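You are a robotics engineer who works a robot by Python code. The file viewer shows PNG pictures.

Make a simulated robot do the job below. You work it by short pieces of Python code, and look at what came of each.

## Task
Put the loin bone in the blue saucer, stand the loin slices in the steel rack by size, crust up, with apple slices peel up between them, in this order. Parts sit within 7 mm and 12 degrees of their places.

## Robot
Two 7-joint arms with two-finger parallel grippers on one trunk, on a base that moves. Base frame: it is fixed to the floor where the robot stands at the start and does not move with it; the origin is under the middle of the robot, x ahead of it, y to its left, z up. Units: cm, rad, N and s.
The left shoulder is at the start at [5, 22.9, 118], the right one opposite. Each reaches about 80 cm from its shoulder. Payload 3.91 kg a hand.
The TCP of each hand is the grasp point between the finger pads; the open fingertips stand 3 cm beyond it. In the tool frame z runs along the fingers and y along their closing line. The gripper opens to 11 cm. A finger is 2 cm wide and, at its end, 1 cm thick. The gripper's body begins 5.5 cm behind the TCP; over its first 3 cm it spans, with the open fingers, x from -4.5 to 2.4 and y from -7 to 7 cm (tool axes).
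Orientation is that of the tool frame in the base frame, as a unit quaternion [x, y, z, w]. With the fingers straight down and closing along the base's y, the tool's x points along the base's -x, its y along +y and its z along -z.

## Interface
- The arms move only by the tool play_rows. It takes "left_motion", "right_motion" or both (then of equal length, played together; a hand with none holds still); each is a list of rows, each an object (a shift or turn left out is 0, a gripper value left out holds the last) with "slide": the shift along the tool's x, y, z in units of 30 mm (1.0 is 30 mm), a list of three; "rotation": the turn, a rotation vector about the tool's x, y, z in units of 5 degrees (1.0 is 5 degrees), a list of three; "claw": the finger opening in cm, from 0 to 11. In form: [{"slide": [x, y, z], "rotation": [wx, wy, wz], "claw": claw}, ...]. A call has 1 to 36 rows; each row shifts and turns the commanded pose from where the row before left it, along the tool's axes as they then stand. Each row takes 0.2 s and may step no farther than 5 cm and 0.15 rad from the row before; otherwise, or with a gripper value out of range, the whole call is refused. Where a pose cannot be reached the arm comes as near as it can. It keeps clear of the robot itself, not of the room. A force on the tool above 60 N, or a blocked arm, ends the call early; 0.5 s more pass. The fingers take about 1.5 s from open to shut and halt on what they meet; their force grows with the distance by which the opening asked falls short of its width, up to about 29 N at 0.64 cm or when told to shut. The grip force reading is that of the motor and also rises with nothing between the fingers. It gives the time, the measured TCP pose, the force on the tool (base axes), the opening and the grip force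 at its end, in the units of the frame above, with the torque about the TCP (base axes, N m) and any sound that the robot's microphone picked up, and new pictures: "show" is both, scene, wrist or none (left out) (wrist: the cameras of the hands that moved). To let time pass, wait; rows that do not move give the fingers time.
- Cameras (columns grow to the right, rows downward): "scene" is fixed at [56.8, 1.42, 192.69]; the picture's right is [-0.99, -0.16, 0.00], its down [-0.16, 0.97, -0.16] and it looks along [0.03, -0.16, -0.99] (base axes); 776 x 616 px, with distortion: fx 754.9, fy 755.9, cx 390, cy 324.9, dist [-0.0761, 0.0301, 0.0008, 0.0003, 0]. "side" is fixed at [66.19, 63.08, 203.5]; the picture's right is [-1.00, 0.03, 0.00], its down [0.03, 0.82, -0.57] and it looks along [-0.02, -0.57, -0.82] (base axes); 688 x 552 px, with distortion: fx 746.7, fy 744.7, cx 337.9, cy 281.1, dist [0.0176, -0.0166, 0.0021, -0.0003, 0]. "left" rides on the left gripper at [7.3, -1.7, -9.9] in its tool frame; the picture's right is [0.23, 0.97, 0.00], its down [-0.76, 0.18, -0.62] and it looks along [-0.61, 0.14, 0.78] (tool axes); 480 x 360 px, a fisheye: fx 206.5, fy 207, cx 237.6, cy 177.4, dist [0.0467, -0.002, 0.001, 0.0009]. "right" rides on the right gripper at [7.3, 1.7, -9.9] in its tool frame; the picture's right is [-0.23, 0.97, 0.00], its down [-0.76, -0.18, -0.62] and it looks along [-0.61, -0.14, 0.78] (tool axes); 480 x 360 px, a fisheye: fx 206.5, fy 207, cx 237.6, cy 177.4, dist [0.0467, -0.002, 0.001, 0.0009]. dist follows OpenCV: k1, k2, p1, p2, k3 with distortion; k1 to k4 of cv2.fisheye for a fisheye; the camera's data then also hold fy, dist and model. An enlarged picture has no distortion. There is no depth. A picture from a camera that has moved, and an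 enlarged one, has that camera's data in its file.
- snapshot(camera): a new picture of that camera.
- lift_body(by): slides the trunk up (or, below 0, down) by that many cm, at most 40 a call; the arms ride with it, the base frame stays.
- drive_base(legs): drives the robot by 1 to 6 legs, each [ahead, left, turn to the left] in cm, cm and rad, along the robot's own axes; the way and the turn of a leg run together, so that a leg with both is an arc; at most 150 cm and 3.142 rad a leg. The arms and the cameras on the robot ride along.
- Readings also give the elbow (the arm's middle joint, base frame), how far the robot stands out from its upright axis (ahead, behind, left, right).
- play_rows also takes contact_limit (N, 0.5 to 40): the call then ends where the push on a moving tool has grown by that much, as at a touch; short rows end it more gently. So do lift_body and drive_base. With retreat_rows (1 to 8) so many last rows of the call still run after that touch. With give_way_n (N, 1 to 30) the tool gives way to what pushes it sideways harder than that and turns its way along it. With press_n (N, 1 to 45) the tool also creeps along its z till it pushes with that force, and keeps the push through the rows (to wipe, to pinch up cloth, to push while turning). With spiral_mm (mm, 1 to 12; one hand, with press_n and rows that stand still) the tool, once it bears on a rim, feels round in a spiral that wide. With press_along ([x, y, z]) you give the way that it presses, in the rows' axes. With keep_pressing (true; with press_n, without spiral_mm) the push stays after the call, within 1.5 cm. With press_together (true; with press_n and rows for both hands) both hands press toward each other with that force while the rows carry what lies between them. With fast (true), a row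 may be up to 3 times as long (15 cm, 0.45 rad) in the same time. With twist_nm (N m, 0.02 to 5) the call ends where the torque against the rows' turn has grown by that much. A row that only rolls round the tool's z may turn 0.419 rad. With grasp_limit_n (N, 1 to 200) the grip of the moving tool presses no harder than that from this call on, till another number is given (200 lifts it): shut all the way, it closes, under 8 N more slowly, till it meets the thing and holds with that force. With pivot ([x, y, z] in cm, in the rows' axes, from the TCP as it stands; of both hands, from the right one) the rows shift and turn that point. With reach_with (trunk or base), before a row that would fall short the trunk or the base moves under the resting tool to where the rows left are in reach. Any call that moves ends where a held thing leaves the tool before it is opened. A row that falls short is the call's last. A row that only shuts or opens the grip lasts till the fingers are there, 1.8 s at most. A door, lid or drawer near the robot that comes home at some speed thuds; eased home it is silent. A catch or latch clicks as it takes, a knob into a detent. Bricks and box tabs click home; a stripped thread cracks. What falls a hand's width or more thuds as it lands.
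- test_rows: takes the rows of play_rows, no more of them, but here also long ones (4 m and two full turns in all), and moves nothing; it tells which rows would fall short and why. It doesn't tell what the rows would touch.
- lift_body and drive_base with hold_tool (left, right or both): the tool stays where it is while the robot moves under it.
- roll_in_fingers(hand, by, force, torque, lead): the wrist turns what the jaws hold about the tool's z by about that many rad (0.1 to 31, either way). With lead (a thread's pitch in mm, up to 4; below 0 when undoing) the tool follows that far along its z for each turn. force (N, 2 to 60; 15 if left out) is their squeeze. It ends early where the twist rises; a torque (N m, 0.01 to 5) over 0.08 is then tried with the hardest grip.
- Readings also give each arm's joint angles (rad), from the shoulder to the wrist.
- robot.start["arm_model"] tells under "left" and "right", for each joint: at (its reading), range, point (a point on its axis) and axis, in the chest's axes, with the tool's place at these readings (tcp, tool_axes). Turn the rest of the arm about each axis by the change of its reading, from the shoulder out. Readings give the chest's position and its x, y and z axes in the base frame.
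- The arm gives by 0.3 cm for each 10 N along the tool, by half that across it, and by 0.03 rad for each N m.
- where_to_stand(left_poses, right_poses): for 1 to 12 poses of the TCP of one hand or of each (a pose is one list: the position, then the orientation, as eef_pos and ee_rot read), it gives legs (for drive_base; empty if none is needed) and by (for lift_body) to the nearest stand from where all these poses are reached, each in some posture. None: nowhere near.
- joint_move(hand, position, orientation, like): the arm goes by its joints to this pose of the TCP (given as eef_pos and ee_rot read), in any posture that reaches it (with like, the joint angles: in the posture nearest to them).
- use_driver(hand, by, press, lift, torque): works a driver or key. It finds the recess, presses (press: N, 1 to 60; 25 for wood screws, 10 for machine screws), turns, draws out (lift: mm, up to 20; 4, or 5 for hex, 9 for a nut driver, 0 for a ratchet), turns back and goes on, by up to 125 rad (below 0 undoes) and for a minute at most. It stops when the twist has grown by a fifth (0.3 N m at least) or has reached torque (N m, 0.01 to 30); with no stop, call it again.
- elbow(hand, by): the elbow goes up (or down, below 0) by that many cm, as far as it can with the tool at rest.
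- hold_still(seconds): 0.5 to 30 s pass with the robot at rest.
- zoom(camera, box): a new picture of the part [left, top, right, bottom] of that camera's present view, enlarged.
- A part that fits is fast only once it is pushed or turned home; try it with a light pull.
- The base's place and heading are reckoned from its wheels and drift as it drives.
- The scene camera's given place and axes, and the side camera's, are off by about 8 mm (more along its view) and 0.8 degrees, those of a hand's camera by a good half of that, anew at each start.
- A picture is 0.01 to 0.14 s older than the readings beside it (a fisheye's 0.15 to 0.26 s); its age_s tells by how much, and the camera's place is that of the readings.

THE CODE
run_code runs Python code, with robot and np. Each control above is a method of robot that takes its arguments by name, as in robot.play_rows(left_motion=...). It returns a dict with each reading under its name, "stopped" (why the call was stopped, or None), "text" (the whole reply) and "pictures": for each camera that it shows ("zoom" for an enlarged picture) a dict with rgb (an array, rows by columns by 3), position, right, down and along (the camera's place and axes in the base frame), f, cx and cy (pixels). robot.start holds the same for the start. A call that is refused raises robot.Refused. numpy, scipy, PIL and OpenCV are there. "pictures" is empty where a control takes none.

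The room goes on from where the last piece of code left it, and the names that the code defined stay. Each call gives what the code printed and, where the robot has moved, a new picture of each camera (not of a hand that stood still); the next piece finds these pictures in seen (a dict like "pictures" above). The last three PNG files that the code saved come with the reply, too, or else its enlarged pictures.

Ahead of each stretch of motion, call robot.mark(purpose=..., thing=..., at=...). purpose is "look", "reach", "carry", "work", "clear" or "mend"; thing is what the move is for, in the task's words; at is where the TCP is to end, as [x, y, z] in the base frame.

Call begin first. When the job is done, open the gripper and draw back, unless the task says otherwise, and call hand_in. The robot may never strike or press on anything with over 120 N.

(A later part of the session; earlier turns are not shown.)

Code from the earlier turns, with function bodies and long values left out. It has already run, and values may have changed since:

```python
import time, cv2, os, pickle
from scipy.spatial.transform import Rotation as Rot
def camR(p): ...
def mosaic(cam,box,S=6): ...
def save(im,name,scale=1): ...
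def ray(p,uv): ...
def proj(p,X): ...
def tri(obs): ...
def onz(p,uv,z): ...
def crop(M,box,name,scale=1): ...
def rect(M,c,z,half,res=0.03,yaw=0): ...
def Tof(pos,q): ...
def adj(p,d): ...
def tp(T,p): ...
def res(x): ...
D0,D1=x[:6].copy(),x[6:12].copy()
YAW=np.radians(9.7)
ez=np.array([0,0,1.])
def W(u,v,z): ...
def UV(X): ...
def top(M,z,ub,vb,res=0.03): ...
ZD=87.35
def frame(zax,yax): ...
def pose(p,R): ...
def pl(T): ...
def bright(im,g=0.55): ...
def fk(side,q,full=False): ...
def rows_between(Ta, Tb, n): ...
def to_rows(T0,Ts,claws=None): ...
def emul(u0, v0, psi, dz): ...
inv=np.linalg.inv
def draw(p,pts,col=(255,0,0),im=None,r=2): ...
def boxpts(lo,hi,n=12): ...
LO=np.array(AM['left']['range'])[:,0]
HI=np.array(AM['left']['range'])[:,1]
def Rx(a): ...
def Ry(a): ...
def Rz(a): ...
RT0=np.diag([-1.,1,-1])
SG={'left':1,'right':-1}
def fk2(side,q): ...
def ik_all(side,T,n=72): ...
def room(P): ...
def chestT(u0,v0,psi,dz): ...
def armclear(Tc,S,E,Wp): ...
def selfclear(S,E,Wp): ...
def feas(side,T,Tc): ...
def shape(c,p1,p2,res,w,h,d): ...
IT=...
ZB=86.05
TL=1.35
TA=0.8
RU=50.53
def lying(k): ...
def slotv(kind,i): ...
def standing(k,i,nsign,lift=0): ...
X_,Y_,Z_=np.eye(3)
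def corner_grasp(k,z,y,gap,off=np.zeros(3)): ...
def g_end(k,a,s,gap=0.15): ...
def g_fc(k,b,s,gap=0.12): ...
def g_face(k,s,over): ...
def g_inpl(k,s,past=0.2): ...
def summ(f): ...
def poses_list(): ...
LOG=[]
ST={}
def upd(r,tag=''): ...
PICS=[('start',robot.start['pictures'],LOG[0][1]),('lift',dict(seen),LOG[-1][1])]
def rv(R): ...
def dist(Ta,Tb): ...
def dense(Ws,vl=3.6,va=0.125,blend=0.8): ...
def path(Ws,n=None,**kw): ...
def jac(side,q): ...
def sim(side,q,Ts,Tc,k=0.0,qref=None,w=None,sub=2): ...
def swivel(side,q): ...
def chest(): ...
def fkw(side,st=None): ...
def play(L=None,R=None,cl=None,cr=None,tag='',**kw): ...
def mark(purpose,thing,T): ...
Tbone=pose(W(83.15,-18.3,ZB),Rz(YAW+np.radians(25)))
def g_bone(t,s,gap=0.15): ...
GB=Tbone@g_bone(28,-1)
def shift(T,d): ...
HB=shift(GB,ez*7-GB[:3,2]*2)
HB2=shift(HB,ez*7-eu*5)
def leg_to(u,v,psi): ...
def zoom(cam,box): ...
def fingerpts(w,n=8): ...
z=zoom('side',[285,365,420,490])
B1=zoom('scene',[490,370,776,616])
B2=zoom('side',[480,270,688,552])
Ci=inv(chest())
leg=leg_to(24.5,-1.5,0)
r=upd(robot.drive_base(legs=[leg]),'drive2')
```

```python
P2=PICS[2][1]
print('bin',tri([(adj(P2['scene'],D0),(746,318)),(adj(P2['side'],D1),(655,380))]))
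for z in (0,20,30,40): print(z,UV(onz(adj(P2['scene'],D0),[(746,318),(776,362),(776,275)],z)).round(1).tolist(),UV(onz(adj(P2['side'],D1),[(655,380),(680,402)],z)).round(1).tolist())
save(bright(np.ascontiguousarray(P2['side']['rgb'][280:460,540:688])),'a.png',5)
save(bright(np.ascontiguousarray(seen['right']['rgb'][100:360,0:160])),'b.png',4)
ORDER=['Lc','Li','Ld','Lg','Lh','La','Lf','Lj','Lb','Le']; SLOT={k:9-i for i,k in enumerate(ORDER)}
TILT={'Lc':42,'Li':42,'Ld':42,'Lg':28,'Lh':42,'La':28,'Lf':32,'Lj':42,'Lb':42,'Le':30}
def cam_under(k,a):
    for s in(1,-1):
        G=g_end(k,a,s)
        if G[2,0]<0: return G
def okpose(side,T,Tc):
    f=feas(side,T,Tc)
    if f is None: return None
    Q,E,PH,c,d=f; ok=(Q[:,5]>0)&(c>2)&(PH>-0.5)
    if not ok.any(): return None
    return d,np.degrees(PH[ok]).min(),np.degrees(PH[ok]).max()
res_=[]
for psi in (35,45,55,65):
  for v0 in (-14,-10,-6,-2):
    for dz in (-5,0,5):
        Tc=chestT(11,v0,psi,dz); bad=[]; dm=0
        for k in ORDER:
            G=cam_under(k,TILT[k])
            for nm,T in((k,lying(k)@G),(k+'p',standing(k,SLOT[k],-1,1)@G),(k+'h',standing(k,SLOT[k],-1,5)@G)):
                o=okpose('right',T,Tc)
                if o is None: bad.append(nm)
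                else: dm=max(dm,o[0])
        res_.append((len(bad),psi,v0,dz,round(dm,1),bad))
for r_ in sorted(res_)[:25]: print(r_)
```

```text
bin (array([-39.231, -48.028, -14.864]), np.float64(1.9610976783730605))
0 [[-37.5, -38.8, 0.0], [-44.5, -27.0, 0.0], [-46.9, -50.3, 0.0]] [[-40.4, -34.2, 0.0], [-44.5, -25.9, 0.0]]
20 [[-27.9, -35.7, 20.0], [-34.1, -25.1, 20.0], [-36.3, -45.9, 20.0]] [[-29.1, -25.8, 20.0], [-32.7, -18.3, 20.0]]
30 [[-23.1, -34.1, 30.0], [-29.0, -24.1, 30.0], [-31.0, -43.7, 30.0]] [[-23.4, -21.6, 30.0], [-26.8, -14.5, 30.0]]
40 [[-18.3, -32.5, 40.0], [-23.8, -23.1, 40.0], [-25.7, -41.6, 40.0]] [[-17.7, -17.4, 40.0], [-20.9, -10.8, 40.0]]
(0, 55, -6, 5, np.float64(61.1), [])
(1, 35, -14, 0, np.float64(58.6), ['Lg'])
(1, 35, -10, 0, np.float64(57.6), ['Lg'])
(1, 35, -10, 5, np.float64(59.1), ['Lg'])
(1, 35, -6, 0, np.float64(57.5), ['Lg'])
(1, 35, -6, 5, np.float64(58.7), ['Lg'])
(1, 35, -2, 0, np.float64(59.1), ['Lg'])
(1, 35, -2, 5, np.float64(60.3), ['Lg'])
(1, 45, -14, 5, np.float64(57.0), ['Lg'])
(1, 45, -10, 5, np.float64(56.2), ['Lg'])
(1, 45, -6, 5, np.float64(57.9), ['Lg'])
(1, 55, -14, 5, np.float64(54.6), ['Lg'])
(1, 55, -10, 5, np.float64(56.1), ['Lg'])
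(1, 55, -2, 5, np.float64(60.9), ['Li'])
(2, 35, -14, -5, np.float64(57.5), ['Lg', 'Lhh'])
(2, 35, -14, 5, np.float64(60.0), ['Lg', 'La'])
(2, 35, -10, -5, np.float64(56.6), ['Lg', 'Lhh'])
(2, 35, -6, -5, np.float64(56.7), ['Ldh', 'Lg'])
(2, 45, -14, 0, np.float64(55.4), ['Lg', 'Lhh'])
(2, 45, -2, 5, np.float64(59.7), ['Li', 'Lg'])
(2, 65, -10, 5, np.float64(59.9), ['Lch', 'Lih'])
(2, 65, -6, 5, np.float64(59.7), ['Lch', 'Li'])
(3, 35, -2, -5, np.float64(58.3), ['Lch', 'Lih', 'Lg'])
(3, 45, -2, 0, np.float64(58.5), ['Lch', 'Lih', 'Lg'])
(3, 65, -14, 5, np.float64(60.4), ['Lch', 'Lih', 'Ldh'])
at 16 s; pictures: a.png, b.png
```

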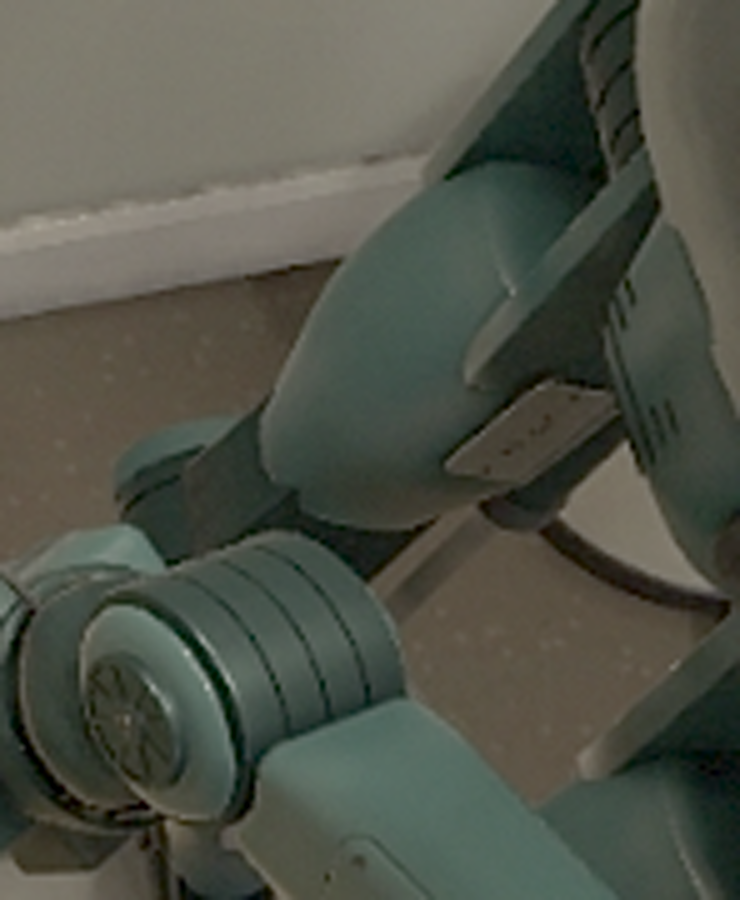

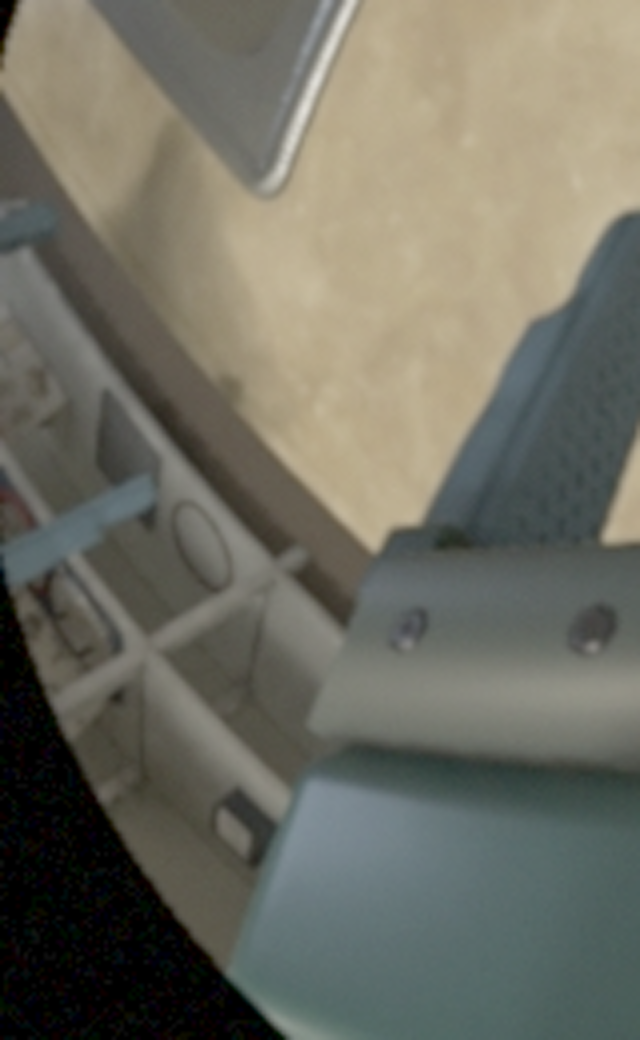

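```python
POSE={k:lying(k) for k in IT if k!='bone'}
def outline(k,n=28):
    it=IT[k]; a=it['w']/2; b=it['h']-it['d']; t0=np.arccos(-it['d']/b); t=np.linspace(-t0,t0,n)
    return np.c_[b*np.cos(t),a*np.sin(t)]
def slicepts(k,n=20):
    o=outline(k,n); th=(TL if k[0]=='L' else TA)/2; o=np.vstack([o,[[-IT[k]['d'],0]]])
    return np.vstack([np.c_[o,np.full(len(o),s*th)] for s in(-1,1)])
def sd_slice(k,P):
    it=IT[k]; p=tp(inv(POSE[k]),P); a=it['w']/2; b=it['h']-it['d']; r=np.hypot(p[:,0]/b,p[:,1]/a); g=np.hypot(p[:,0]/b**2,p[:,1]/a**2)+1e-9
    d2=np.maximum((r-1)*r/g,-it['d']-p[:,0]); dz=abs(p[:,2])-(TL if k[0]=='L' else TA)/2
    return np.hypot(np.maximum(d2,0),np.maximum(dz,0))+np.minimum(np.maximum(d2,dz),0)
def sd_all(P,skip=()):
    U=UV(P); out={}
    def box(lo,hi):
        d=np.maximum(np.array(lo)-U,U-np.array(hi)); return np.linalg.norm(np.maximum(d,0),axis=1)+np.minimum(d.max(1),0)
    out['room']=room(U); out['board']=box((59.3,-48.5,80),(88.3,3.2,ZB))
    hw=3.5+(U[:,1]+27.85)*(5.85-3.5)/30.65; d=np.c_[abs(U[:,0]-RU)-hw,np.maximum(-28-U[:,1],U[:,1]-2.95),U[:,2]-ZD]; out['rack']=np.linalg.norm(np.maximum(d,0),axis=1)+np.minimum(d.max(1),0)
    d=np.c_[np.hypot(U[:,0]-83.4,U[:,1]+41.4)-5.6,U[:,2]-(ZB+1.8)]; out['saucer']=np.linalg.norm(np.maximum(d,0),axis=1)+np.minimum(d.max(1),0)
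    for k in POSE: out[k]=sd_slice(k,P)
    return {k:v.min() for k,v in out.items() if k not in skip}
BODY=np.unique(np.vstack([boxpts((-2.4,-5.4,-10.5),(2.4,5.4,-5.2),5),boxpts((-4.5,-1.7,-10),(-2.3,1.7,-5.9),3),[[3.9*np.cos(a),3.9*np.sin(a),z] for a in np.arange(8)*np.pi/4 for z in(-11,-14)],[[4.6*np.cos(a),4.6*np.sin(a),-19] for a in np.arange(8)*np.pi/4]]),axis=0)
def grippts(side,w):
    cy=1.7 if side=='right' else -1.7
    P=[BODY,boxpts((6.3,cy-1.5,-12.6),(9.6,cy+1.5,-9.2),2)]
    for s in(1,-1):
        P+=[boxpts((-1,s*w/2,0.3),(1,s*(w/2+1),3),4),boxpts((-1,s*w/2,-3.8),(1,s*(w/2+1.4),0.3),3),boxpts((-1.3,s*w/2,-6.3),(1.3,s*(w/2+1.5),-3.9),2)]
    return np.unique(np.vstack(P),axis=0)
def clear(side,Ts,ws,held=None,G=None,skip=(),skiph=()):
    best={}
    for i,T in enumerate(Ts):
        w=ws[i] if hasattr(ws,'__len__') else ws
        d=sd_all(tp(T,grippts(side,w)),tuple(skip)+((held,) if held else ()))
        if held: d.update({'held/'+a:b for a,b in sd_all(tp(T@inv(G),slicepts(held)),(held,)+tuple(skiph)).items()})
        for a,b in d.items():
            if a not in best or b<best[a][0]: best[a]=(round(float(b),2),i)
    return sorted([(v,k) for k,v in best.items()])[:4]
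def blendT(A,B,t): return pose(A[:3,3]*(1-t)+B[:3,3]*t,A[:3,:3]@Rot.from_rotvec(rv(A[:3,:3].T@B[:3,:3])*t).as_matrix())
def about(T,G,zc=None,p=None):
    """tool pose with the orientation of T and the slice centre (tool offset G) at p"""
    c=inv(G)[:3,3]; return pose(p-T[:3,:3]@c,T[:3,:3])
def carry_way(k,Tp,Th,G,zmid):
    cp=(Tp@inv(G))[:3,3]; ch=(Th@inv(G))[:3,3]; Ws=[Tp,(shift(Tp,ez*2.5),0.5)]
    for t,f in((0.3,0.12),(0.75,0.62),(1.0,0.93)):
        p=cp*(1-f)+ch*f; p[2]=zmid if t<1 else ch[2]+1.2
        Ws.append(about(blendT(Tp,Th,t),G,p=p))
    return Ws+[(Th,0.6)]
def reach_way(T0,Th,zmid,back=3.0):
    A=shift(T0,-T0[:3,2]*back*0.7+ez*back*0.7) if back else T0
    Ws=[T0]+([(A,0.6)] if back else [])
    for t,f in((0.25,0.25),(0.8,0.8)):
        M=blendT(A,Th,t); M[:3,3]=A[:3,3]*(1-f)+Th[:3,3]*f; M[2,3]=max(M[2,3],zmid if t<0.5 else M[2,3]+1); Ws.append(M)
    return Ws+[Th]
def simsum(o): 
    Q=np.array([a[0] for a in o]); m=np.minimum(Q-LO,HI-Q); j=np.unravel_index(m.argmin(),m.shape)[1]
    return 'err %.1f lim j%d %.2f wall %.1f self %.1f sw %.0f maxstep %.2f q %s'%(max(a[1][0]+10*a[1][1] for a in o),j+1,m.min(),min(a[3] for a in o),min(a[4] for a in o),swivel('right',Q[-1]),np.abs(np.diff(Q,axis=0)).max() if len(Q)>1 else 0,Q[-1].round(2))
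TILT.update(Lg=25,La=28,Le=30,Lf=30)
def simulate(stand,verbose=True):
    Tc=chestT(*stand); q=np.array(ST['right_joint angles']); T=Tc@fk2('right',q)[0]; saved=dict(POSE)
    S_=pose(W(83.4,-41.4,ZB+0.6),Rz(YAW+np.radians(-15)))@g_bone(28,-1)
    Ts=path([T,HB,GB,shift(GB,ez*6),shift(S_,ez*5),S_]); o=sim('right',q,Ts,Tc); q=o[-1][0]; T=S_; print('bone',simsum(o))
    for k in ORDER:
        G=cam_under(k,TILT[k]); Tp=lying(k)@G; Th=shift(Tp,ez*3); Tq=standing(k,SLOT[k],-1,3.2)@G; Te=standing(k,SLOT[k],-1,1.2)@G
        Ts=path(reach_way(T,Th,99)+[Tp]); o=sim('right',q,Ts,Tc); q=o[-1][0]
        print(k,'reach',len(Ts),simsum(o)); 
        if verbose: print('      ',clear('right',Ts,min(11,IT[k]['w']+1.4),skip=('board',)))
        Ts=path(carry_way(k,Tp,Tq,G,95)+[Te]); o=sim('right',q,Ts,Tc); q=o[-1][0]; T=Te
        print(k,'carry',len(Ts),simsum(o))
        if verbose: print('      ',clear('right',Ts,IT[k]['w'],k,G,skip=('board',),skiph=('board','rack')))
        POSE[k]=standing(k,SLOT[k],-1)
    POSE.update(saved)
simulate((11,-8,55,3))
```

```text
bone err 0.0 lim j4 0.38 wall 6.6 self 24.4 sw 53 maxstep 0.22 q [-0.64  0.74  1.14  1.43 -2.42  1.28  0.36]
Lc reach 25 err 0.0 lim j1 0.03 wall 2.5 self 25.0 sw 92 maxstep 0.07 q [-1.11  0.98  0.7   2.07 -2.6   1.77 -0.87]
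       [((-0.1, 0), 'saucer'), ((0.5, 24), 'Lc'), ((1.5, 24), 'room'), ((2.11, 24), 'Lf')]
Lc carry 19 err 0.0 lim j1 0.03 wall 2.5 self 10.9 sw 33 maxstep 0.12 q [-0.59  0.15  0.54  2.43 -2.1   1.35 -0.8 ]
       [((0.81, 18), 'rack'), ((1.45, 18), 'held/room'), ((1.66, 0), 'room'), ((2.25, 0), 'held/Lb')]
Li reach 23 err 2.2 lim j4 0.02 wall 4.7 self 10.9 sw 104 maxstep 0.66 q [ 0.94  1.39 -1.65  2.31 -2.84  1.5  -1.02]
       [((0.47, 0), 'Lc'), ((0.7, 22), 'Li'), ((0.97, 0), 'rack'), ((1.5, 22), 'room')]
Li carry 23 err 0.0 lim j5 0.03 wall 3.9 self 19.6 sw 115 maxstep 0.19 q [ 1.55  2.   -2.41  2.43 -2.36  0.21  0.08]
       [((0.66, 22), 'rack'), ((1.45, 22), 'held/room'), ((1.65, 0), 'room'), ((1.85, 22), 'held/Lc')]
Ld reach 24 err 0.3 lim j5 0.02 wall 3.7 self 20.7 sw 131 maxstep 0.41 q [ 1.09  1.96 -1.92  1.78 -2.84  0.36 -1.44]
       [((0.47, 0), 'Li'), ((0.57, 21), 'Ld'), ((0.81, 0), 'rack'), ((1.5, 23), 'room')]
Ld carry 24 err 0.0 lim j5 0.03 wall 4.1 self 21.6 sw 130 maxstep 0.55 q [ 1.18  2.   -2.19  2.42 -0.45 -0.03 -1.84]
       [((0.51, 23), 'rack'), ((1.45, 23), 'held/room'), ((1.65, 0), 'room'), ((1.85, 23), 'held/Li')]
Lg reach 21 err 4.5 lim j1 0.02 wall 3.9 self 21.6 sw 155 maxstep 0.74 q [-1.13  2.14  0.07  0.99 -0.41  1.32  0.28]
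       [((0.47, 0), 'Ld'), ((0.67, 0), 'rack'), ((0.7, 19), 'Lg'), ((0.82, 20), 'Lj')]
Lg carry 23 err 4.4 lim j1 0.02 wall -0.6 self 24.3 sw 112 maxstep 0.25 q [ 1.72  2.47 -2.53  2.22 -0.62  0.53 -1.95]
       [((0.11, 22), 'rack'), ((1.45, 0), 'Lj'), ((1.45, 22), 'held/room'), ((1.64, 0), 'room')]
Lh reach 24 err 1.0 lim j3 0.03 wall -0.9 self 24.2 sw 97 maxstep 0.25 q [ 0.23  1.38 -0.74  2.04 -2.75  1.33 -1.32]
       [((0.26, 0), 'rack'), ((0.45, 0), 'Lg'), ((0.7, 23), 'Lh'), ((1.5, 23), 'room')]
Lh carry 23 err 0.0 lim j5 0.11 wall 0.2 self 24.1 sw 128 maxstep 0.20 q [ 1.35  2.31 -2.33  2.35 -0.78  0.28 -1.68]
       [((0.26, 22), 'rack'), ((1.04, 17), 'held/Lg'), ((1.45, 22), 'held/room'), ((1.5, 18), 'Lg')]
La reach 22 err 0.0 lim j2 0.04 wall -0.1 self 23.7 sw 167 maxstep 0.17 q [ 0.05  1.75 -1.39  0.92 -0.47  1.32 -0.27]
       [((0.42, 0), 'rack'), ((0.47, 0), 'Lh'), ((0.54, 19), 'La'), ((1.5, 21), 'room')]
La carry 23 err 0.0 lim j2 0.02 wall -1.1 self 24.9 sw 123 maxstep 0.12 q [ 1.57  2.51 -2.48  2.13 -0.47  0.66 -2.15]
       [((-0.17, 22), 'rack'), ((1.37, 1), 'held/Lb'), ((1.45, 22), 'held/room'), ((1.65, 0), 'room')]
Lf reach 23 err 0.0 lim j2 0.03 wall -1.1 self 24.5 sw -174 maxstep 0.16 q [-0.92  2.39 -0.59  1.66  0.18  0.9  -0.08]
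       [((-0.02, 0), 'rack'), ((0.45, 0), 'La'), ((0.7, 22), 'Lf'), ((1.5, 22), 'room')]
Lf carry 23 err 0.0 lim j2 0.04 wall -1.0 self 24.4 sw 129 maxstep 0.16 q [ 1.48  2.51 -2.45  2.08 -0.39  0.72 -2.24]
       [((-0.28, 22), 'rack'), ((1.45, 22), 'held/room'), ((1.47, 17), 'held/La'), ((1.65, 0), 'room')]
Lj reach 30 err 22.4 lim j7 0.02 wall -1.0 self 25.3 sw 105 maxstep 0.50 q [ 1.81  1.52 -2.25  1.99 -1.91  0.45 -2.98]
       [((-0.13, 0), 'rack'), ((0.46, 0), 'Lf'), ((0.59, 27), 'Lj'), ((1.5, 29), 'room')]
Lj carry 31 err 19.9 lim j7 0.02 wall -1.0 self 25.3 sw 135 maxstep 0.56 q [ 1.29  2.51 -2.32  2.15 -0.49  0.61 -2.12]
       [((-0.16, 30), 'rack'), ((0.1, 26), 'held/Lf'), ((0.63, 25), 'Lf'), ((1.45, 30), 'held/room')]
Lb reach 22 err 0.9 lim j2 0.02 wall -0.5 self 21.7 sw -165 maxstep 0.28 q [ 0.15  2.02 -1.98  2.09 -0.8  -0.93 -2.98]
       [((0.0, 0), 'rack'), ((0.47, 0), 'Lj'), ((0.64, 19), 'Lb'), ((1.5, 21), 'room')]
Lb carry 22 err 0.0 lim j7 0.03 wall 6.8 self 22.9 sw -156 maxstep 0.50 q [-0.18  1.96 -1.75  2.07 -2.08 -1.07 -0.33]
       [((-0.29, 21), 'rack'), ((1.45, 21), 'held/room'), ((1.65, 0), 'room'), ((1.85, 21), 'held/Lj')]
Le reach 22 err 3.9 lim j2 0.02 wall 7.6 self 24.7 sw -162 maxstep 0.27 q [-1.07  2.44 -0.68  1.36 -2.79 -1.18  2.92]
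       [((-0.13, 0), 'rack'), ((0.47, 0), 'Lb'), ((0.7, 21), 'Le'), ((1.5, 21), 'room')]
Le carry 23 err 3.7 lim j5 0.02 wall 1.9 self 25.8 sw 167 maxstep 0.18 q [ 1.08  2.22 -2.54  1.82 -2.83 -1.02  0.23]
       [((-0.66, 22), 'rack'), ((0.45, 18), 'held/Lb'), ((1.45, 22), 'held/room'), ((1.47, 18), 'Lb')]
at 16 s; pictures: none, as the robot has not moved
```

```python
def cam_side(k,a,under=True):
    for s in(1,-1):
        G=g_end(k,a,s)
        if (G[2,0]<0)==under: return G
def simulate(stand,keys,under={},verbose=False,q0=None):
    Tc=chestT(*stand); q=np.array(ST['right_joint angles']) if q0 is None else q0; T=Tc@fk2('right',q)[0]; saved=dict(POSE)
    S_=pose(W(83.4,-41.4,ZB+0.6),Rz(YAW+np.radians(-25)))@g_bone(28,-1)
    Ts=path([T,HB,GB,shift(GB,ez*6),shift(S_,ez*5),S_]); o=sim('right',q,Ts,Tc); q=o[-1][0]; T=S_; print('bone',simsum(o))
    for k in keys:
        G=cam_side(k,TILT[k],under.get(k,True)); Tp=lying(k)@G; Th=shift(Tp,ez*3); Tq=standing(k,SLOT[k],-1,3.4)@G; Te=standing(k,SLOT[k],-1,1.4)@G
        Ts=path(reach_way(T,Th,99)+[Tp]); o=sim('right',q,Ts,Tc); q=o[-1][0]
        print(k,'reach',len(Ts),simsum(o)); 
        Ts=path(carry_way(k,Tp,Tq,G,95)+[Te]); o=sim('right',q,Ts,Tc); q=o[-1][0]; T=Te
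        print(k,'carry',len(Ts),simsum(o))
        POSE[k]=standing(k,SLOT[k],-1)
    POSE.update(saved)
for stand in [(11.2,6.1,24.4,5),(11,-2,24,5),(11,-3,10,3)]:
    print(stand); simulate(stand,['Lc','Li','Ld','Lh','Lf','Lj','Lb','Le'],{'Lj':False})
```

```text
(11.2, 6.1, 24.4, 5)
bone err 0.0 lim j6 0.40 wall 11.5 self 24.4 sw 57 maxstep 0.09 q [ 0.48  1.01 -0.14  0.85 -2.38  1.07  0.38]
Lc reach 26 err 0.0 lim j5 0.28 wall 8.6 self 30.0 sw 94 maxstep 0.08 q [ 0.26  1.3  -0.69  1.74 -2.58  1.57 -1.04]
Lc carry 19 err 0.0 lim j5 0.29 wall 6.3 self 24.3 sw 103 maxstep 0.18 q [ 0.25  1.43 -0.92  2.18 -1.44  0.4  -0.85]
Li reach 23 err 0.0 lim j5 0.02 wall 6.8 self 20.6 sw 119 maxstep 0.76 q [ 1.63  0.96 -2.41  2.12 -2.84  1.15 -1.02]
Li carry 23 err 0.0 lim j5 0.02 wall 6.4 self 20.7 sw 115 maxstep 0.14 q [ 1.67  1.53 -2.43  2.16 -1.    0.3  -1.28]
Ld reach 24 err 0.0 lim j3 0.14 wall 5.1 self 26.0 sw 124 maxstep 0.11 q [ 1.59  1.33 -2.29  1.35 -2.01  0.21 -2.39]
Ld carry 24 err 0.0 lim j3 0.05 wall 4.9 self 27.7 sw 114 maxstep 0.11 q [ 1.78  1.66 -2.52  2.13 -0.96  0.43 -1.4 ]
Lh reach 23 err 0.0 lim j3 0.05 wall 4.5 self 27.7 sw 119 maxstep 0.10 q [ 1.6   0.92 -2.29  1.8  -2.66  0.95 -1.21]
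Lh carry 23 err 0.0 lim j3 0.12 wall 3.8 self 29.7 sw 110 maxstep 0.14 q [ 1.78  1.87 -2.45  2.04 -0.92  0.67 -1.58]
Lf reach 22 err 0.0 lim j3 0.13 wall 3.5 self 30.9 sw 111 maxstep 0.22 q [ 1.4   1.07 -1.91  1.25 -1.18  1.52  0.57]
Lf carry 23 err 0.0 lim j3 0.06 wall 3.4 self 30.8 sw 121 maxstep 0.22 q [ 1.73  1.89 -2.51  1.76 -0.41  0.93 -2.15]
Lj reach 17 err 0.0 lim j3 0.07 wall 3.5 self 27.7 sw 122 maxstep 0.25 q [ 1.28  0.57 -2.01  0.32 -0.25  1.14 -1.72]
Lj carry 31 err 0.0 lim j3 0.02 wall 3.8 self 27.8 sw 101 maxstep 0.16 q [ 1.92  2.11 -2.4   1.83 -0.96  1.06  1.41]
Lb reach 19 err 0.0 lim j7 0.10 wall 3.4 self 28.4 sw 151 maxstep 0.68 q [ 0.28  1.87 -1.4   1.76 -0.65 -0.32  2.73]
Lb carry 22 err 3.2 lim j7 0.05 wall 6.1 self 27.9 sw -155 maxstep 0.15 q [-1.04  2.28 -0.83  1.86  1.04  1.2   2.96]
Le reach 22 err 19.2 lim j7 0.02 wall 8.0 self 23.4 sw 165 maxstep 1.24 q [-1.13  2.33 -0.07  1.03  2.76 -1.38  2.98]
Le carry 23 err 16.1 lim j1 0.02 wall 2.8 self 29.7 sw 128 maxstep 0.31 q [ 1.66  1.89 -2.48  1.45  2.83 -1.22  0.82]
(11, -2, 24, 5)
bone err 0.0 lim j5 0.36 wall 6.8 self 24.4 sw 56 maxstep 0.09 q [ 0.47  0.94 -0.19  1.07 -2.5   1.18  0.61]
Lc reach 26 err 0.0 lim j6 0.20 wall 4.1 self 29.0 sw 84 maxstep 0.09 q [ 0.54  1.12 -0.9   1.75 -2.62  1.77 -0.98]
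Lc carry 19 err 0.0 lim j6 0.21 wall 0.4 self 21.3 sw 70 maxstep 0.15 q [ 0.16  1.01 -0.64  2.15 -1.92  0.77 -0.49]
Li reach 23 err 0.0 lim j5 0.04 wall 3.3 self 19.5 sw 90 maxstep 0.26 q [ 1.09  0.85 -1.68  2.   -2.82  1.38 -1.36]
Li carry 23 err 0.0 lim j5 0.04 wall 2.0 self 19.5 sw 96 maxstep 0.11 q [ 0.66  1.28 -1.29  2.16 -1.75  0.43 -0.49]
Ld reach 24 err 0.0 lim j4 0.29 wall 0.5 self 22.5 sw 100 maxstep 0.11 q [ 0.85  1.26 -1.27  1.45 -2.32  0.54 -2.31]
Ld carry 24 err 0.0 lim j4 0.33 wall -0.2 self 23.8 sw 103 maxstep 0.11 q [ 0.68  1.38 -1.35  2.17 -1.53  0.37 -0.73]
Lh reach 23 err 0.0 lim j5 0.15 wall -0.4 self 23.8 sw 89 maxstep 0.13 q [ 1.11  0.79 -1.58  1.67 -2.71  1.2  -1.54]
Lh carry 23 err 0.0 lim j5 0.15 wall -1.7 self 26.9 sw 115 maxstep 0.14 q [ 0.6   1.56 -1.36  2.13 -0.95  0.35 -1.36]
Lf reach 22 err 0.0 lim j6 0.20 wall -2.4 self 27.0 sw 79 maxstep 0.29 q [ 0.94  0.88 -1.1   1.23 -1.56  1.79  0.77]
Lf carry 23 err 0.0 lim j6 0.19 wall -3.0 self 29.7 sw 131 maxstep 0.34 q [ 0.8   1.64 -1.73  1.92 -0.04  0.63 -2.38]
Lj reach 17 err 0.4 lim j4 0.16 wall -3.0 self 24.9 sw 80 maxstep 0.32 q [ 1.2   0.39 -1.29  0.2  -1.    1.15 -1.57]
Lj carry 31 err 0.3 lim j4 0.13 wall -3.6 self 24.8 sw 125 maxstep 0.21 q [ 1.06  1.75 -1.88  2.   -0.53  0.57  1.23]
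Lb reach 19 err 0.0 lim j4 0.38 wall -4.4 self 30.4 sw 136 maxstep 0.11 q [ 0.56  1.8  -1.5   1.96 -0.04 -0.5   2.04]
Lb carry 22 err 16.7 lim j4 0.02 wall -3.0 self 20.0 sw 134 maxstep 0.42 q [-0.31  1.85 -0.63  2.44  1.6   0.01  2.44]
Le reach 22 err 43.7 lim j7 0.02 wall -3.0 self 20.4 sw 141 maxstep 0.36 q [ 0.06  1.83 -0.97  1.45  2.17 -1.25  2.98]
Le carry 23 err 42.2 lim j7 0.02 wall -4.4 self 32.1 sw 126 maxstep 0.48 q [ 1.63  1.83 -2.46  1.7   2.84 -0.95  0.89]
(11, -3, 10, 3)
bone err 0.0 lim j5 0.22 wall 8.7 self 24.1 sw 44 maxstep 0.16 q [ 0.92  0.61 -0.48  0.82 -2.64  1.2   0.53]
Lc reach 26 err 0.0 lim j6 0.14 wall 4.9 self 26.7 sw 78 maxstep 0.09 q [ 0.95  0.79 -1.23  1.56 -2.64  1.81 -1.08]
Lc carry 19 err 0.0 lim j6 0.14 wall 2.6 self 19.7 sw 47 maxstep 0.12 q [ 0.4   0.6  -0.71  1.99 -1.96  1.12 -0.59]
Li reach 23 err 0.0 lim j5 0.06 wall 7.2 self 19.3 sw 76 maxstep 0.08 q [ 1.03  0.52 -1.51  1.81 -2.81  1.4  -1.63]
Li carry 23 err 0.0 lim j5 0.06 wall 5.1 self 19.3 sw 53 maxstep 0.09 q [ 0.37  0.71 -0.69  2.02 -1.87  1.08 -0.65]
Ld reach 24 err 0.0 lim j7 0.32 wall 3.6 self 21.2 sw 73 maxstep 0.13 q [ 0.87  0.81 -0.99  1.26 -2.33  0.78 -2.68]
Ld carry 24 err 0.0 lim j7 0.32 wall 1.9 self 22.6 sw 59 maxstep 0.13 q [ 0.33  0.82 -0.66  2.04 -1.77  1.03 -0.72]
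Lh reach 23 err 0.0 lim j5 0.14 wall 1.4 self 22.7 sw 76 maxstep 0.10 q [ 1.08  0.41 -1.43  1.43 -2.72  1.22 -1.79]
Lh carry 23 err 0.0 lim j5 0.15 wall -2.0 self 24.3 sw 70 maxstep 0.11 q [ 0.21  1.   -0.55  2.04 -1.57  0.98 -0.91]
Lf reach 22 err 0.0 lim j6 0.03 wall -3.2 self 24.6 sw 63 maxstep 0.18 q [ 1.08  0.41 -1.04  0.89 -1.8   1.95  0.66]
Lf carry 23 err 0.0 lim j6 0.02 wall -5.4 self 24.6 sw 82 maxstep 0.22 q [-0.04  1.13 -0.37  1.87 -1.05  0.92 -1.46]
Lj reach 17 err 5.8 lim j4 0.43 wall -5.7 self 21.8 sw 50 maxstep 0.39 q [ 1.15  0.19 -0.85  0.47 -1.6   1.19 -1.32]
Lj carry 31 err 5.7 lim j4 0.17 wall -6.8 self 21.8 sw 95 maxstep 0.25 q [ 0.14  1.35 -0.6   1.95 -1.1   0.84  1.8 ]
Lb reach 19 err 0.0 lim j1 0.26 wall -7.9 self 30.7 sw 150 maxstep 0.13 q [-0.89  2.15 -0.1   1.92 -0.05 -0.52  2.43]
Lb carry 22 err 12.3 lim j2 0.02 wall -0.8 self 25.1 sw -176 maxstep 0.15 q [-1.09  2.55 -0.34  2.2   1.33  0.8   2.77]
Le reach 22 err 28.4 lim j2 0.02 wall -4.8 self 20.8 sw 162 maxstep 1.00 q [-1.13  2.55  0.08  1.06  2.76 -1.42  2.98]
Le carry 23 err 28.3 lim j1 0.02 wall -7.6 self 27.9 sw 121 maxstep 0.26 q [-1.12  1.62  0.39  1.77  2.84 -0.9   1.04]
at 16 s; pictures: none, as the robot has not moved
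```

```python
def bRx(a): c,s=np.cos(a),np.sin(a); o,z=np.ones_like(a),np.zeros_like(a); return np.stack([o,z,z,z,c,-s,z,s,c],-1).reshape(*a.shape,3,3)
def bRy(a): c,s=np.cos(a),np.sin(a); o,z=np.ones_like(a),np.zeros_like(a); return np.stack([c,z,s,z,o,z,-s,z,c],-1).reshape(*a.shape,3,3)
def bRz(a): c,s=np.cos(a),np.sin(a); o,z=np.ones_like(a),np.zeros_like(a); return np.stack([c,-s,z,s,c,z,z,z,o],-1).reshape(*a.shape,3,3)
def bfk(side,Q):
    g=SG[side]; S=np.array([5,22.9*g,0]); R3=bRy(-Q[:,0])@bRx(g*Q[:,1])@bRz(g*Q[:,2]); E=S+R3@np.array([2,0,-31.]); R4=R3@bRy(-Q[:,3]); Wp=E+R4@np.array([-2,0,-30.])
    R7=R4@bRz(g*Q[:,4])@bRy(-Q[:,5])@bRz(g*Q[:,6]); return S,E,Wp,Wp+R7@np.array([0,0,-19.]),R7@RT0
def nodes(side,Tlist,Tc,n=36,cmin=2.0):
    """Tlist: list of (hover, end) options -> joint vectors at hover, cost, option index"""
    Qs=[];Cs=[];Is=[]
    for i,(Th,Te) in enumerate(Tlist):
        a=ik_all(side,inv(Tc)@Th,n); b=ik_all(side,inv(Tc)@Te,n*2)
        if a is None or b is None: continue
        Q,E,PH,S,Wp=a; Q2,E2,_,_,W2=b; D=np.linalg.norm(Q[:,None]-Q2[None],axis=2); j=D.argmin(1)
        c=np.minimum(armclear(Tc,S,E,Wp),armclear(Tc,S,E2[j],W2)); sc=np.minimum(selfclear(S,E,Wp),selfclear(S,E2[j],W2))
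        m=np.minimum(np.minimum(Q-LO,HI-Q).min(1),np.minimum(Q2[j]-LO,HI-Q2[j]).min(1)); ok=(c>cmin)&(sc>0)&(D.min(1)<0.7)&(m>0.06)
        cost=0.15*np.maximum(0,6-c)+3*np.maximum(0,0.25-m)+1.0*np.maximum(0,0.3-abs(Q[:,5]))
        Qs.append(Q[ok]);Cs.append(cost[ok]);Is.append(np.full(ok.sum(),i))
    if not Qs or not sum(map(len,Qs)): return None
    return np.vstack(Qs),np.concatenate(Cs),np.concatenate(Is)
WJ=np.array([1.5,1.5,1,1,0.6,0.7,0.4])
def edges(side,QA,QB,Tc,m=7,cmin=1.5):
    d=QB[None]-QA[:,None]; cost=np.sqrt(((d*WJ)**2).sum(-1)); t=np.linspace(0,1,m+2)
    Q=(QA[:,None,None]+d[:,:,None]*t[None,None,:,None]).reshape(-1,7); S,E,Wp,P,R=bfk(side,Q); sh=(len(QA),len(QB),m+2)
    c=armclear(Tc,S,E,Wp).reshape(sh).min(-1); sc=selfclear(S,E,Wp).reshape(sh).min(-1)
    Pw=tp(Tc,P); g=room(UV(Pw)).reshape(sh).min(-1); P=P.reshape(*sh,3); L=np.linalg.norm(np.diff(P,axis=2),axis=-1).sum(-1)
    sink=np.minimum(P[...,0,2],P[...,-1,2])-P[...,2].min(-1)
    cost=cost+L/40+0.15*np.maximum(0,5-c)+0.4*np.maximum(0,sink-0.5)
    cost[(c<cmin)|(sc<0)|(g<4)|(sink>4)]=1e3; return cost
def dp(side,q0,steps,Tc,link=None):
    Qp=np.array(q0)[None]; acc=np.zeros(1); Ip=np.zeros(1,int); hist=[]
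    for si,(name,opts) in enumerate(steps):
        nd=nodes(side,opts,Tc)
        if nd is None: return name,None
        Q,C,I=nd; Ecost=edges(side,Qp,Q,Tc)
        if name.endswith('put'): Ecost[Ip[:,None]!=I[None]]=1e4
        tot=acc[:,None]+Ecost; b=tot.argmin(0); hist.append((name,Q,I,b,Ecost)); acc=tot.min(0)+C; Qp,Ip=Q,I
    j=acc.argmin(); total=acc[j]; out=[]
    for name,Q,I,b,Ec in hist[::-1]: out.append((name,Q[j],I[j],Ec[b[j],j])); j=b[j]
    return total,out[::-1]
def loin_steps(keys):
    steps=[]
    for k in keys:
        Gs=[cam_side(k,TILT[k],True)]+([cam_side(k,45,False)] if TILT[k]>35 else [])
        steps.append((k,[(shift(lying(k)@G,ez*5),lying(k)@G) for G in Gs]))
        steps.append((k+' put',[(standing(k,SLOT[k],-1,6.5)@G,standing(k,SLOT[k],-1,1.4)@G) for G in Gs]))
    return steps
def bone_steps():
    S_=[pose(W(83.4,-41.4,ZB+0.6),Rz(YAW+np.radians(-15)))@g_bone(28,s) for s in(-1,1)]; B_=[Tbone@g_bone(28,s) for s in(-1,1)]
    return [('bone',[(shift(T,ez*6),T) for T in B_]),('bone put',[(shift(T,ez*5),T) for T in S_])]
t0=time.time(); qR=np.array(ST['right_joint angles'])
for stand in [(11,-8,55,3),(11,-6,55,0),(11,-6,45,3),(11,-8,35,3),(11,-4,35,3),(11,-2,25,3),(11.2,6.1,24.4,5)]:
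    for keys in (ORDER,[k for k in ORDER if k!='Lg'],[k for k in ORDER if k not in('Lg','La')]):
        tot,out=dp('right',qR,bone_steps()+loin_steps(keys),chestT(*stand))
        print(stand,len(keys),tot if out is None else (round(tot,1),[n for n,q,i,e in out if e>500]))
        if out is not None and tot<500: break
print(time.time()-t0)
```

```text
(11, -8, 55, 3) 10 Lc put
(11, -8, 55, 3) 9 Lc put
(11, -8, 55, 3) 8 Lc put
(11, -6, 55, 0) 10 Lc put
(11, -6, 55, 0) 9 Lc put
(11, -6, 55, 0) 8 Lc put
(11, -6, 45, 3) 10 Lc put
(11, -6, 45, 3) 9 Lc put
(11, -6, 45, 3) 8 Lc put
(11, -8, 35, 3) 10 Lg
(11, -8, 35, 3) 9 (np.float64(76.5), [])
(11, -4, 35, 3) 10 Lg
(11, -4, 35, 3) 9 (np.float64(61.4), [])
(11, -2, 25, 3) 10 Lg
(11, -2, 25, 3) 9 La
(11, -2, 25, 3) 8 (np.float64(52.7), [])
(11.2, 6.1, 24.4, 5) 10 Lg
(11.2, 6.1, 24.4, 5) 9 La
(11.2, 6.1, 24.4, 5) 8 (np.float64(53.5), [])
22.197378396987915
at 16 s; pictures: none, as the robot has not moved
```

```python
def g_loin(k,a,under=True,gap=0.15):
    ar=np.radians(a); out=None
    for s in(1,-1):
        R=frame(-(Z_*np.cos(ar)+X_*np.sin(ar)),s*Y_)
        if abs(a)<1: 
            if (R[0,0]>0)!=under: continue
            return pose(Z_*(-TL/2+gap+3),R)
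        if (R[2,0]<0)!=under: continue
        lowc=min([R@[sx,0,3] for sx in(-1,1)],key=lambda c:c[2]); off=np.sign(a)*min(0.65,0.3/np.tan(abs(ar))) if abs(a)>17 else np.sign(a)*np.interp(abs(a),[0,17],[1,0.65])
        return pose(np.array([off-lowc[0],0,-TL/2+gap-lowc[2]]),R)
def seat_lift(k,G,marg=0.25):
    T=standing(k,0,-1)@G; return max(0.1,ZD+marg-tp(T,fingerpts(IT[k]['w'],2))[:,2].min())
def loin_steps(keys):
    steps=[]
    for k in keys:
        Gs=[g_loin(k,TILT[k],True)]+([g_loin(k,45,False)] if TILT[k]>35 else [])
        steps.append((k,[(shift(lying(k)@G,ez*4),lying(k)@G) for G in Gs]))
        steps.append((k+' put',[(standing(k,SLOT[k],-1,5.5)@G,standing(k,SLOT[k],-1,seat_lift(k,G))@G) for G in Gs]))
    return steps
print({k:round(seat_lift(k,g_loin(k,TILT[k])),2) for k in ORDER})
for stand,keys in [((11,-3,35,4),[k for k in ORDER if k!='Lg']),((11,-3,35,8),[k for k in ORDER if k!='Lg']),((11.2,6.1,24.4,5),[k for k in ORDER if k not in('Lg','La')]),((11.2,6.1,24.4,9.8),[k for k in ORDER if k not in('Lg','La','Lj')])]:
    Tc=chestT(*stand); tot,out=dp('right',qR,bone_steps()+loin_steps(keys),Tc); print(stand,tot)
    if out is None: continue
    qp=qR
    for n,q,i,e in out:
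        Ts=[Tc@fk2('right',qp+(q-qp)*t)[0] for t in np.linspace(0,1,20)[1:]]; o=sim('right',qp,Ts,Tc)
        F,J,S_,E_,Wp=jac('right',q)
        print('%8s'%n,i,q.round(2),'sw %4.0f'%swivel('right',q),'d %.1f'%np.linalg.norm(Wp-S_),'cost %.1f'%e,'wall %.1f'%armclear(Tc,S_,E_,Wp)[0],'| rows end sw %4.0f'%swivel('right',o[-1][0]),'dq %.2f'%np.abs(o[-1][0]-q).max()); qp=q
```

```text
{'Lc': np.float64(0.3), 'Li': np.float64(0.45), 'Ld': np.float64(0.6), 'Lg': np.float64(0.75), 'Lh': np.float64(0.85), 'La': np.float64(1.05), 'Lf': np.float64(1.21), 'Lj': np.float64(1.27), 'Lb': np.float64(1.4), 'Le': np.float64(1.59)}
(11, -3, 35, 4) 59.467135123440734
    bone 0 [ 0.28  0.81  0.19  1.52 -2.39  1.47 -0.01] sw   40 d 47.0 cost 2.1 wall 10.5 | rows end sw   63 dq 0.28
bone put 0 [ 0.04  0.91  0.59  1.32 -2.55  1.41  0.27] sw   40 d 50.7 cost 1.2 wall 8.9 | rows end sw   40 dq 0.01
      Lc 0 [-0.26  1.19  0.02  1.98 -2.63  1.9  -1.04] sw   80 d 36.9 cost 1.9 wall 4.0 | rows end sw   93 dq 0.19
  Lc put 0 [-0.26  1.35 -0.23  2.38 -1.93  0.57 -0.2 ] sw   90 d 26.5 cost 3.6 wall 3.4 | rows end sw   32 dq 0.91
      Li 1 [ 0.12  0.75 -0.48  2.25 -0.01 -1.64 -1.93] sw   50 d 30.0 cost 3.7 wall 7.3 | rows end sw    6 dq 2.83
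  Li put 1 [-0.36  0.53  0.3   2.4   1.18 -1.43 -0.64] sw   40 d 25.9 cost 2.4 wall 8.7 | rows end sw   11 dq 0.43
      Ld 0 [-0.1   0.7   0.53  1.69  0.63 -1.17  0.09] sw   40 d 43.6 cost 2.1 wall 7.3 | rows end sw   29 dq 0.13
  Ld put 0 [-0.54  0.59  0.44  2.38  1.34 -1.3   2.37] sw   50 d 26.4 cost 2.4 wall 6.8 | rows end sw    7 dq 0.67
      Lh 0 [ 0.3  -0.24  0.38  1.93 -0.44 -1.38  0.08] sw  -20 d 37.9 cost 3.5 wall 5.2 | rows end sw   58 dq 1.11
  Lh put 0 [ 1.62 -0.04  2.2   2.33 -1.29 -1.92 -0.18] sw -110 d 27.8 cost 4.4 wall 17.7 | rows end sw -110 dq 0.00
      La 0 [ 1.17  0.71  1.57  0.64 -1.51 -1.85  2.38] sw  -70 d 59.2 cost 3.7 wall 4.7 | rows end sw  -83 dq 0.22
  La put 0 [ 1.64  0.34  2.33  2.15 -1.54 -1.91 -0.35] sw -120 d 32.5 cost 3.9 wall 13.3 | rows end sw -115 dq 0.07
      Lf 0 [ 1.49 -0.15  1.86  1.47 -1.84 -1.68  2.5 ] sw -100 d 47.9 cost 2.2 wall 19.8 | rows end sw  -99 dq 0.02
  Lf put 0 [ 1.66  0.43  2.28  2.11 -1.62 -1.87 -0.37] sw -120 d 33.6 cost 2.1 wall 12.4 | rows end sw -124 dq 0.06
      Lj 0 [ 1.41  0.09  1.86  0.91 -0.92 -1.54 -2.01] sw -100 d 56.6 cost 3.5 wall 12.8 | rows end sw -119 dq 0.29
  Lj put 0 [ 1.75  0.42  2.17  2.16 -1.63 -1.71 -0.35] sw -120 d 32.2 cost 2.9 wall 11.7 | rows end sw -104 dq 0.24
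      Lb 1 [ 2.05  0.73  2.16  2.11 -0.69 -1.18  0.57] sw -140 d 33.5 cost 1.6 wall 8.5 | rows end sw -137 dq 0.05
  Lb put 1 [ 1.77  0.49  2.12  2.12 -1.68 -1.66  2.79] sw -120 d 33.3 cost 1.8 wall 9.3 | rows end sw -146 dq 0.40
      Le 0 [ 1.57  0.21  2.13  0.85 -2.13 -1.66  2.83] sw -120 d 57.3 cost 2.1 wall 11.4 | rows end sw -117 dq 0.05
  Le put 0 [ 1.81  0.82  2.21  1.86 -1.91 -1.73 -0.32] sw -130 d 39.6 cost 3.0 wall 2.8 | rows end sw -155 dq 0.47
(11, -3, 35, 8) La
(11.2, 6.1, 24.4, 5) Le
(11.2, 6.1, 24.4, 9.8) Le
at 16 s; pictures: none, as the robot has not moved
```

```python
def nodes(side,Tlist,Tc,n=36,cmin=2.0):
    Qs=[];Cs=[];Is=[]
    for i,(Th,Te) in enumerate(Tlist):
        a=ik_all(side,inv(Tc)@Th,n); b=ik_all(side,inv(Tc)@Te,n*2)
        if a is None or b is None: continue
        Q,E,PH,S,Wp=a; Q2,E2,_,_,W2=b; D=np.linalg.norm(Q[:,None]-Q2[None],axis=2); j=D.argmin(1)
        c=np.minimum(armclear(Tc,S,E,Wp),armclear(Tc,S,E2[j],W2)); sc=np.minimum(selfclear(S,E,Wp),selfclear(S,E2[j],W2))
        m=np.minimum(np.minimum(Q-LO,HI-Q).min(1),np.minimum(Q2[j]-LO,HI-Q2[j]).min(1)); ok=(c>cmin)&(sc>0)&(D.min(1)<0.7)&(m>0.06)&(PH>-0.2)&(PH<2.45)
        cost=0.15*np.maximum(0,6-c)+3*np.maximum(0,0.25-m)+1.0*np.maximum(0,0.3-abs(Q[:,5]))
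        Qs.append(Q[ok]);Cs.append(cost[ok]);Is.append(np.full(ok.sum(),i))
    if not Qs or not sum(map(len,Qs)): return None
    return np.vstack(Qs),np.concatenate(Cs),np.concatenate(Is)
SPIN={'Lg':(68,-5),'La':(70,-31),'Le':(71,-16),'Lf':(66,-16)}
def lying_at(k,uv,ang): return pose(W(*uv,ZB+TL/2),Rz(YAW+np.radians(ang)))
def loin_steps2(keys,spin):
    steps=[]
    for k in keys:
        if k in spin:
            G0=[g_loin(k,0,u) for u in(True,False)]; L2=lying_at(k,SPIN[k],spin[k])
            steps.append((k+' s',[(shift(lying(k)@G,ez*3),lying(k)@G) for G in G0]))
            steps.append((k+' sput',[(shift(L2@G,ez*1),L2@G) for G in G0]))
            Gs=[g_loin(k,42,True),g_loin(k,42,False)]
            steps.append((k+' reput',[(shift(L2@G,ez*1),L2@G) for G in Gs]))
        else:
            Gs=[g_loin(k,TILT[k],True)]+([g_loin(k,45,False)] if TILT[k]>35 else [])
            steps.append((k,[(shift(lying(k)@G,ez*3),lying(k)@G) for G in Gs]))
        steps.append((k+' put',[(standing(k,SLOT[k],-1,5)@G,standing(k,SLOT[k],-1,seat_lift(k,G))@G) for G in Gs]))
    return steps
def report(side,q0,out,Tc):
    qp=q0
    for n,q,i,e in out:
        Ts=[Tc@fk2(side,qp+(q-qp)*t)[0] for t in np.linspace(0,1,20)[1:]]; o=sim(side,qp,Ts,Tc)
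        F,J,S_,E_,Wp=jac(side,q)
        print('%9s'%n,i,q.round(2),'sw %4.0f'%swivel(side,q),'d %.1f'%np.linalg.norm(Wp-S_),'cost %.1f'%e,'wall %.1f'%armclear(Tc,S_,E_,Wp)[0],'| rows end sw %4.0f'%swivel(side,o[-1][0]),'dq %.2f'%np.abs(o[-1][0]-q).max()); qp=q
best=None
for dz in (0,3,5):
    for spin in ({'Lg':110,'La':110},{'Lg':110,'La':110,'Le':110},{'Lg':150,'La':150,'Le':150}):
        Tc=chestT(11.2,6.1,24.4,dz); tot,out=dp('right',qR,bone_steps()+loin_steps2(ORDER,spin),Tc); print(dz,spin,tot)
        if out is not None and (best is None or tot<best[0]): best=(tot,out,Tc)
report('right',qR,best[1],best[2])
```

```text
0 {'Lg': 110, 'La': 110} 1070.2468585384534
0 {'Lg': 110, 'La': 110, 'Le': 110} 1069.7901238321826
0 {'Lg': 150, 'La': 150, 'Le': 150} 1069.59428741913
3 {'Lg': 110, 'La': 110} 74.21900158929915
3 {'Lg': 110, 'La': 110, 'Le': 110} 73.79884779551789
3 {'Lg': 150, 'La': 150, 'Le': 150} 72.53743514993762
5 {'Lg': 110, 'La': 110} Le
5 {'Lg': 110, 'La': 110, 'Le': 110} 72.61712445307022
5 {'Lg': 150, 'La': 150, 'Le': 150} 72.76327196690863
     bone 0 [ 0.54  0.92 -0.16  1.32 -2.19  1.35 -0.12] sw   50 d 50.6 cost 1.8 wall 13.8 | rows end sw   55 dq 0.09
 bone put 0 [ 0.47  1.06  0.05  0.97 -2.34  1.24  0.15] sw   50 d 55.8 cost 1.1 wall 9.9 | rows end sw   53 dq 0.04
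       Lc 1 [ 0.03  1.2  -0.25  1.84 -2.72  1.78  1.93] sw   80 d 40.1 cost 1.9 wall 9.1 | rows end sw   72 dq 0.14
   Lc put 1 [ 0.06  1.52 -0.54  2.31 -1.49  0.55  2.51] sw  100 d 28.2 cost 3.3 wall 6.9 | rows end sw   44 dq 0.90
       Li 0 [ 0.33  1.03 -0.72  2.24  0.26 -1.44  1.31] sw   70 d 30.2 cost 3.0 wall 12.5 | rows end sw   82 dq 0.37
   Li put 0 [-0.41  1.91 -0.34  2.28 -0.18  0.22 -1.89] sw  130 d 29.1 cost 3.0 wall 9.8 | rows end sw  142 dq 0.83
       Ld 1 [ 0.27  1.43 -0.62  1.48  1.1  -0.47 -2.65] sw  100 d 47.7 cost 2.8 wall 7.7 | rows end sw  137 dq 1.16
   Ld put 1 [ 0.27  1.79 -0.92  2.27  2.3  -0.4  -1.32] sw  120 d 29.3 cost 2.3 wall 6.4 | rows end sw  122 dq 0.12
     Lg s 1 [ 1.03  0.65 -0.63  0.84  0.86 -1.68  0.34] sw   50 d 57.4 cost 3.7 wall 13.8 | rows end sw   63 dq 0.25
  Lg sput 1 [ 0.67  0.84 -0.64  1.62  1.02 -1.75 -1.74] sw   60 d 45.0 cost 1.7 wall 13.2 | rows end sw   71 dq 0.25
 Lg reput 1 [ 0.69  0.85 -1.05  1.94  0.29 -1.79 -1.34] sw   70 d 37.7 cost 1.0 wall 7.9 | rows end sw   67 dq 0.08
   Lg put 1 [ 0.21  1.88 -0.98  2.21 -0.31  0.44  1.24] sw  130 d 30.9 cost 3.2 wall 6.7 | rows end sw  126 dq 0.20
       Lh 0 [ 0.78  1.05 -1.08  1.91  0.44 -1.26  1.34] sw   80 d 38.6 cost 2.6 wall 12.2 | rows end sw   74 dq 0.18
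   Lh put 0 [ 0.45  1.91 -1.23  2.16 -0.34  0.54 -1.94] sw  130 d 32.3 cost 3.0 wall 5.8 | rows end sw  131 dq 0.02
     La s 1 [ 0.36  1.4  -0.44  0.98  1.49 -1.42 -0.07] sw   90 d 55.8 cost 4.0 wall 5.0 | rows end sw   97 dq 0.34
  La sput 1 [ 0.2   1.27 -0.23  1.37  1.29 -1.5  -2.32] sw   80 d 49.8 cost 1.4 wall 9.0 | rows end sw   90 dq 0.30
 La reput 1 [-0.29  1.68 -0.38  1.93  0.5  -0.96 -1.21] sw  120 d 38.1 cost 1.6 wall 7.2 | rows end sw  119 dq 0.04
   La put 1 [ 0.25  1.98 -1.15  2.1  -0.07  0.62  0.91] sw  140 d 34.0 cost 2.6 wall 7.0 | rows end sw  163 dq 0.65
       Lf 0 [ 0.91  1.08 -0.97  1.3  -1.54  1.91  0.67] sw   80 d 50.9 cost 3.0 wall 15.7 | rows end sw   75 dq 0.14
   Lf put 0 [ 0.97  1.9  -1.8   1.89 -0.18  0.92 -2.24] sw  130 d 38.9 cost 2.8 wall 4.1 | rows end sw  143 dq 0.56
       Lj 1 [ 1.1   0.71 -0.99  0.58 -1.19  1.24 -1.46] sw   70 d 59.6 cost 3.6 wall 12.8 | rows end sw   97 dq 0.56
   Lj put 1 [ 0.81  2.   -1.58  1.97 -0.43  0.82  1.14] sw  130 d 37.0 cost 3.9 wall 4.6 | rows end sw  140 dq 0.35
       Lb 1 [ 0.69  2.   -1.64  1.87 -0.34 -0.25 -0.85] sw  140 d 39.5 cost 2.0 wall 4.9 | rows end sw  160 dq 0.73
   Lb put 1 [ 1.19  2.04 -1.83  1.88 -0.62  0.99  1.24] sw  120 d 39.2 cost 2.2 wall 3.5 | rows end sw  156 dq 1.11
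     Le s 0 [ 1.18  1.16 -1.33  1.39 -1.7   1.42  0.67] sw   90 d 49.4 cost 2.7 wall 14.6 | rows end sw   96 dq 0.24
  Le sput 0 [ 1.37  1.22 -1.67  1.5  -1.62  1.27 -1.9 ] sw  100 d 47.4 cost 1.2 wall 13.6 | rows end sw   94 dq 0.26
 Le reput 0 [ 1.55  1.18 -2.12  1.95 -2.55  1.32 -1.06] sw  110 d 37.5 cost 1.3 wall 13.9 | rows end sw  104 dq 0.28
   Le put 0 [ 1.95  2.23 -2.14  1.74 -0.99  1.4  -1.71] sw   90 d 42.3 cost 2.9 wall 4.4 | rows end sw   95 dq 0.10
at 16 s; pictures: none, as the robot has not moved
```

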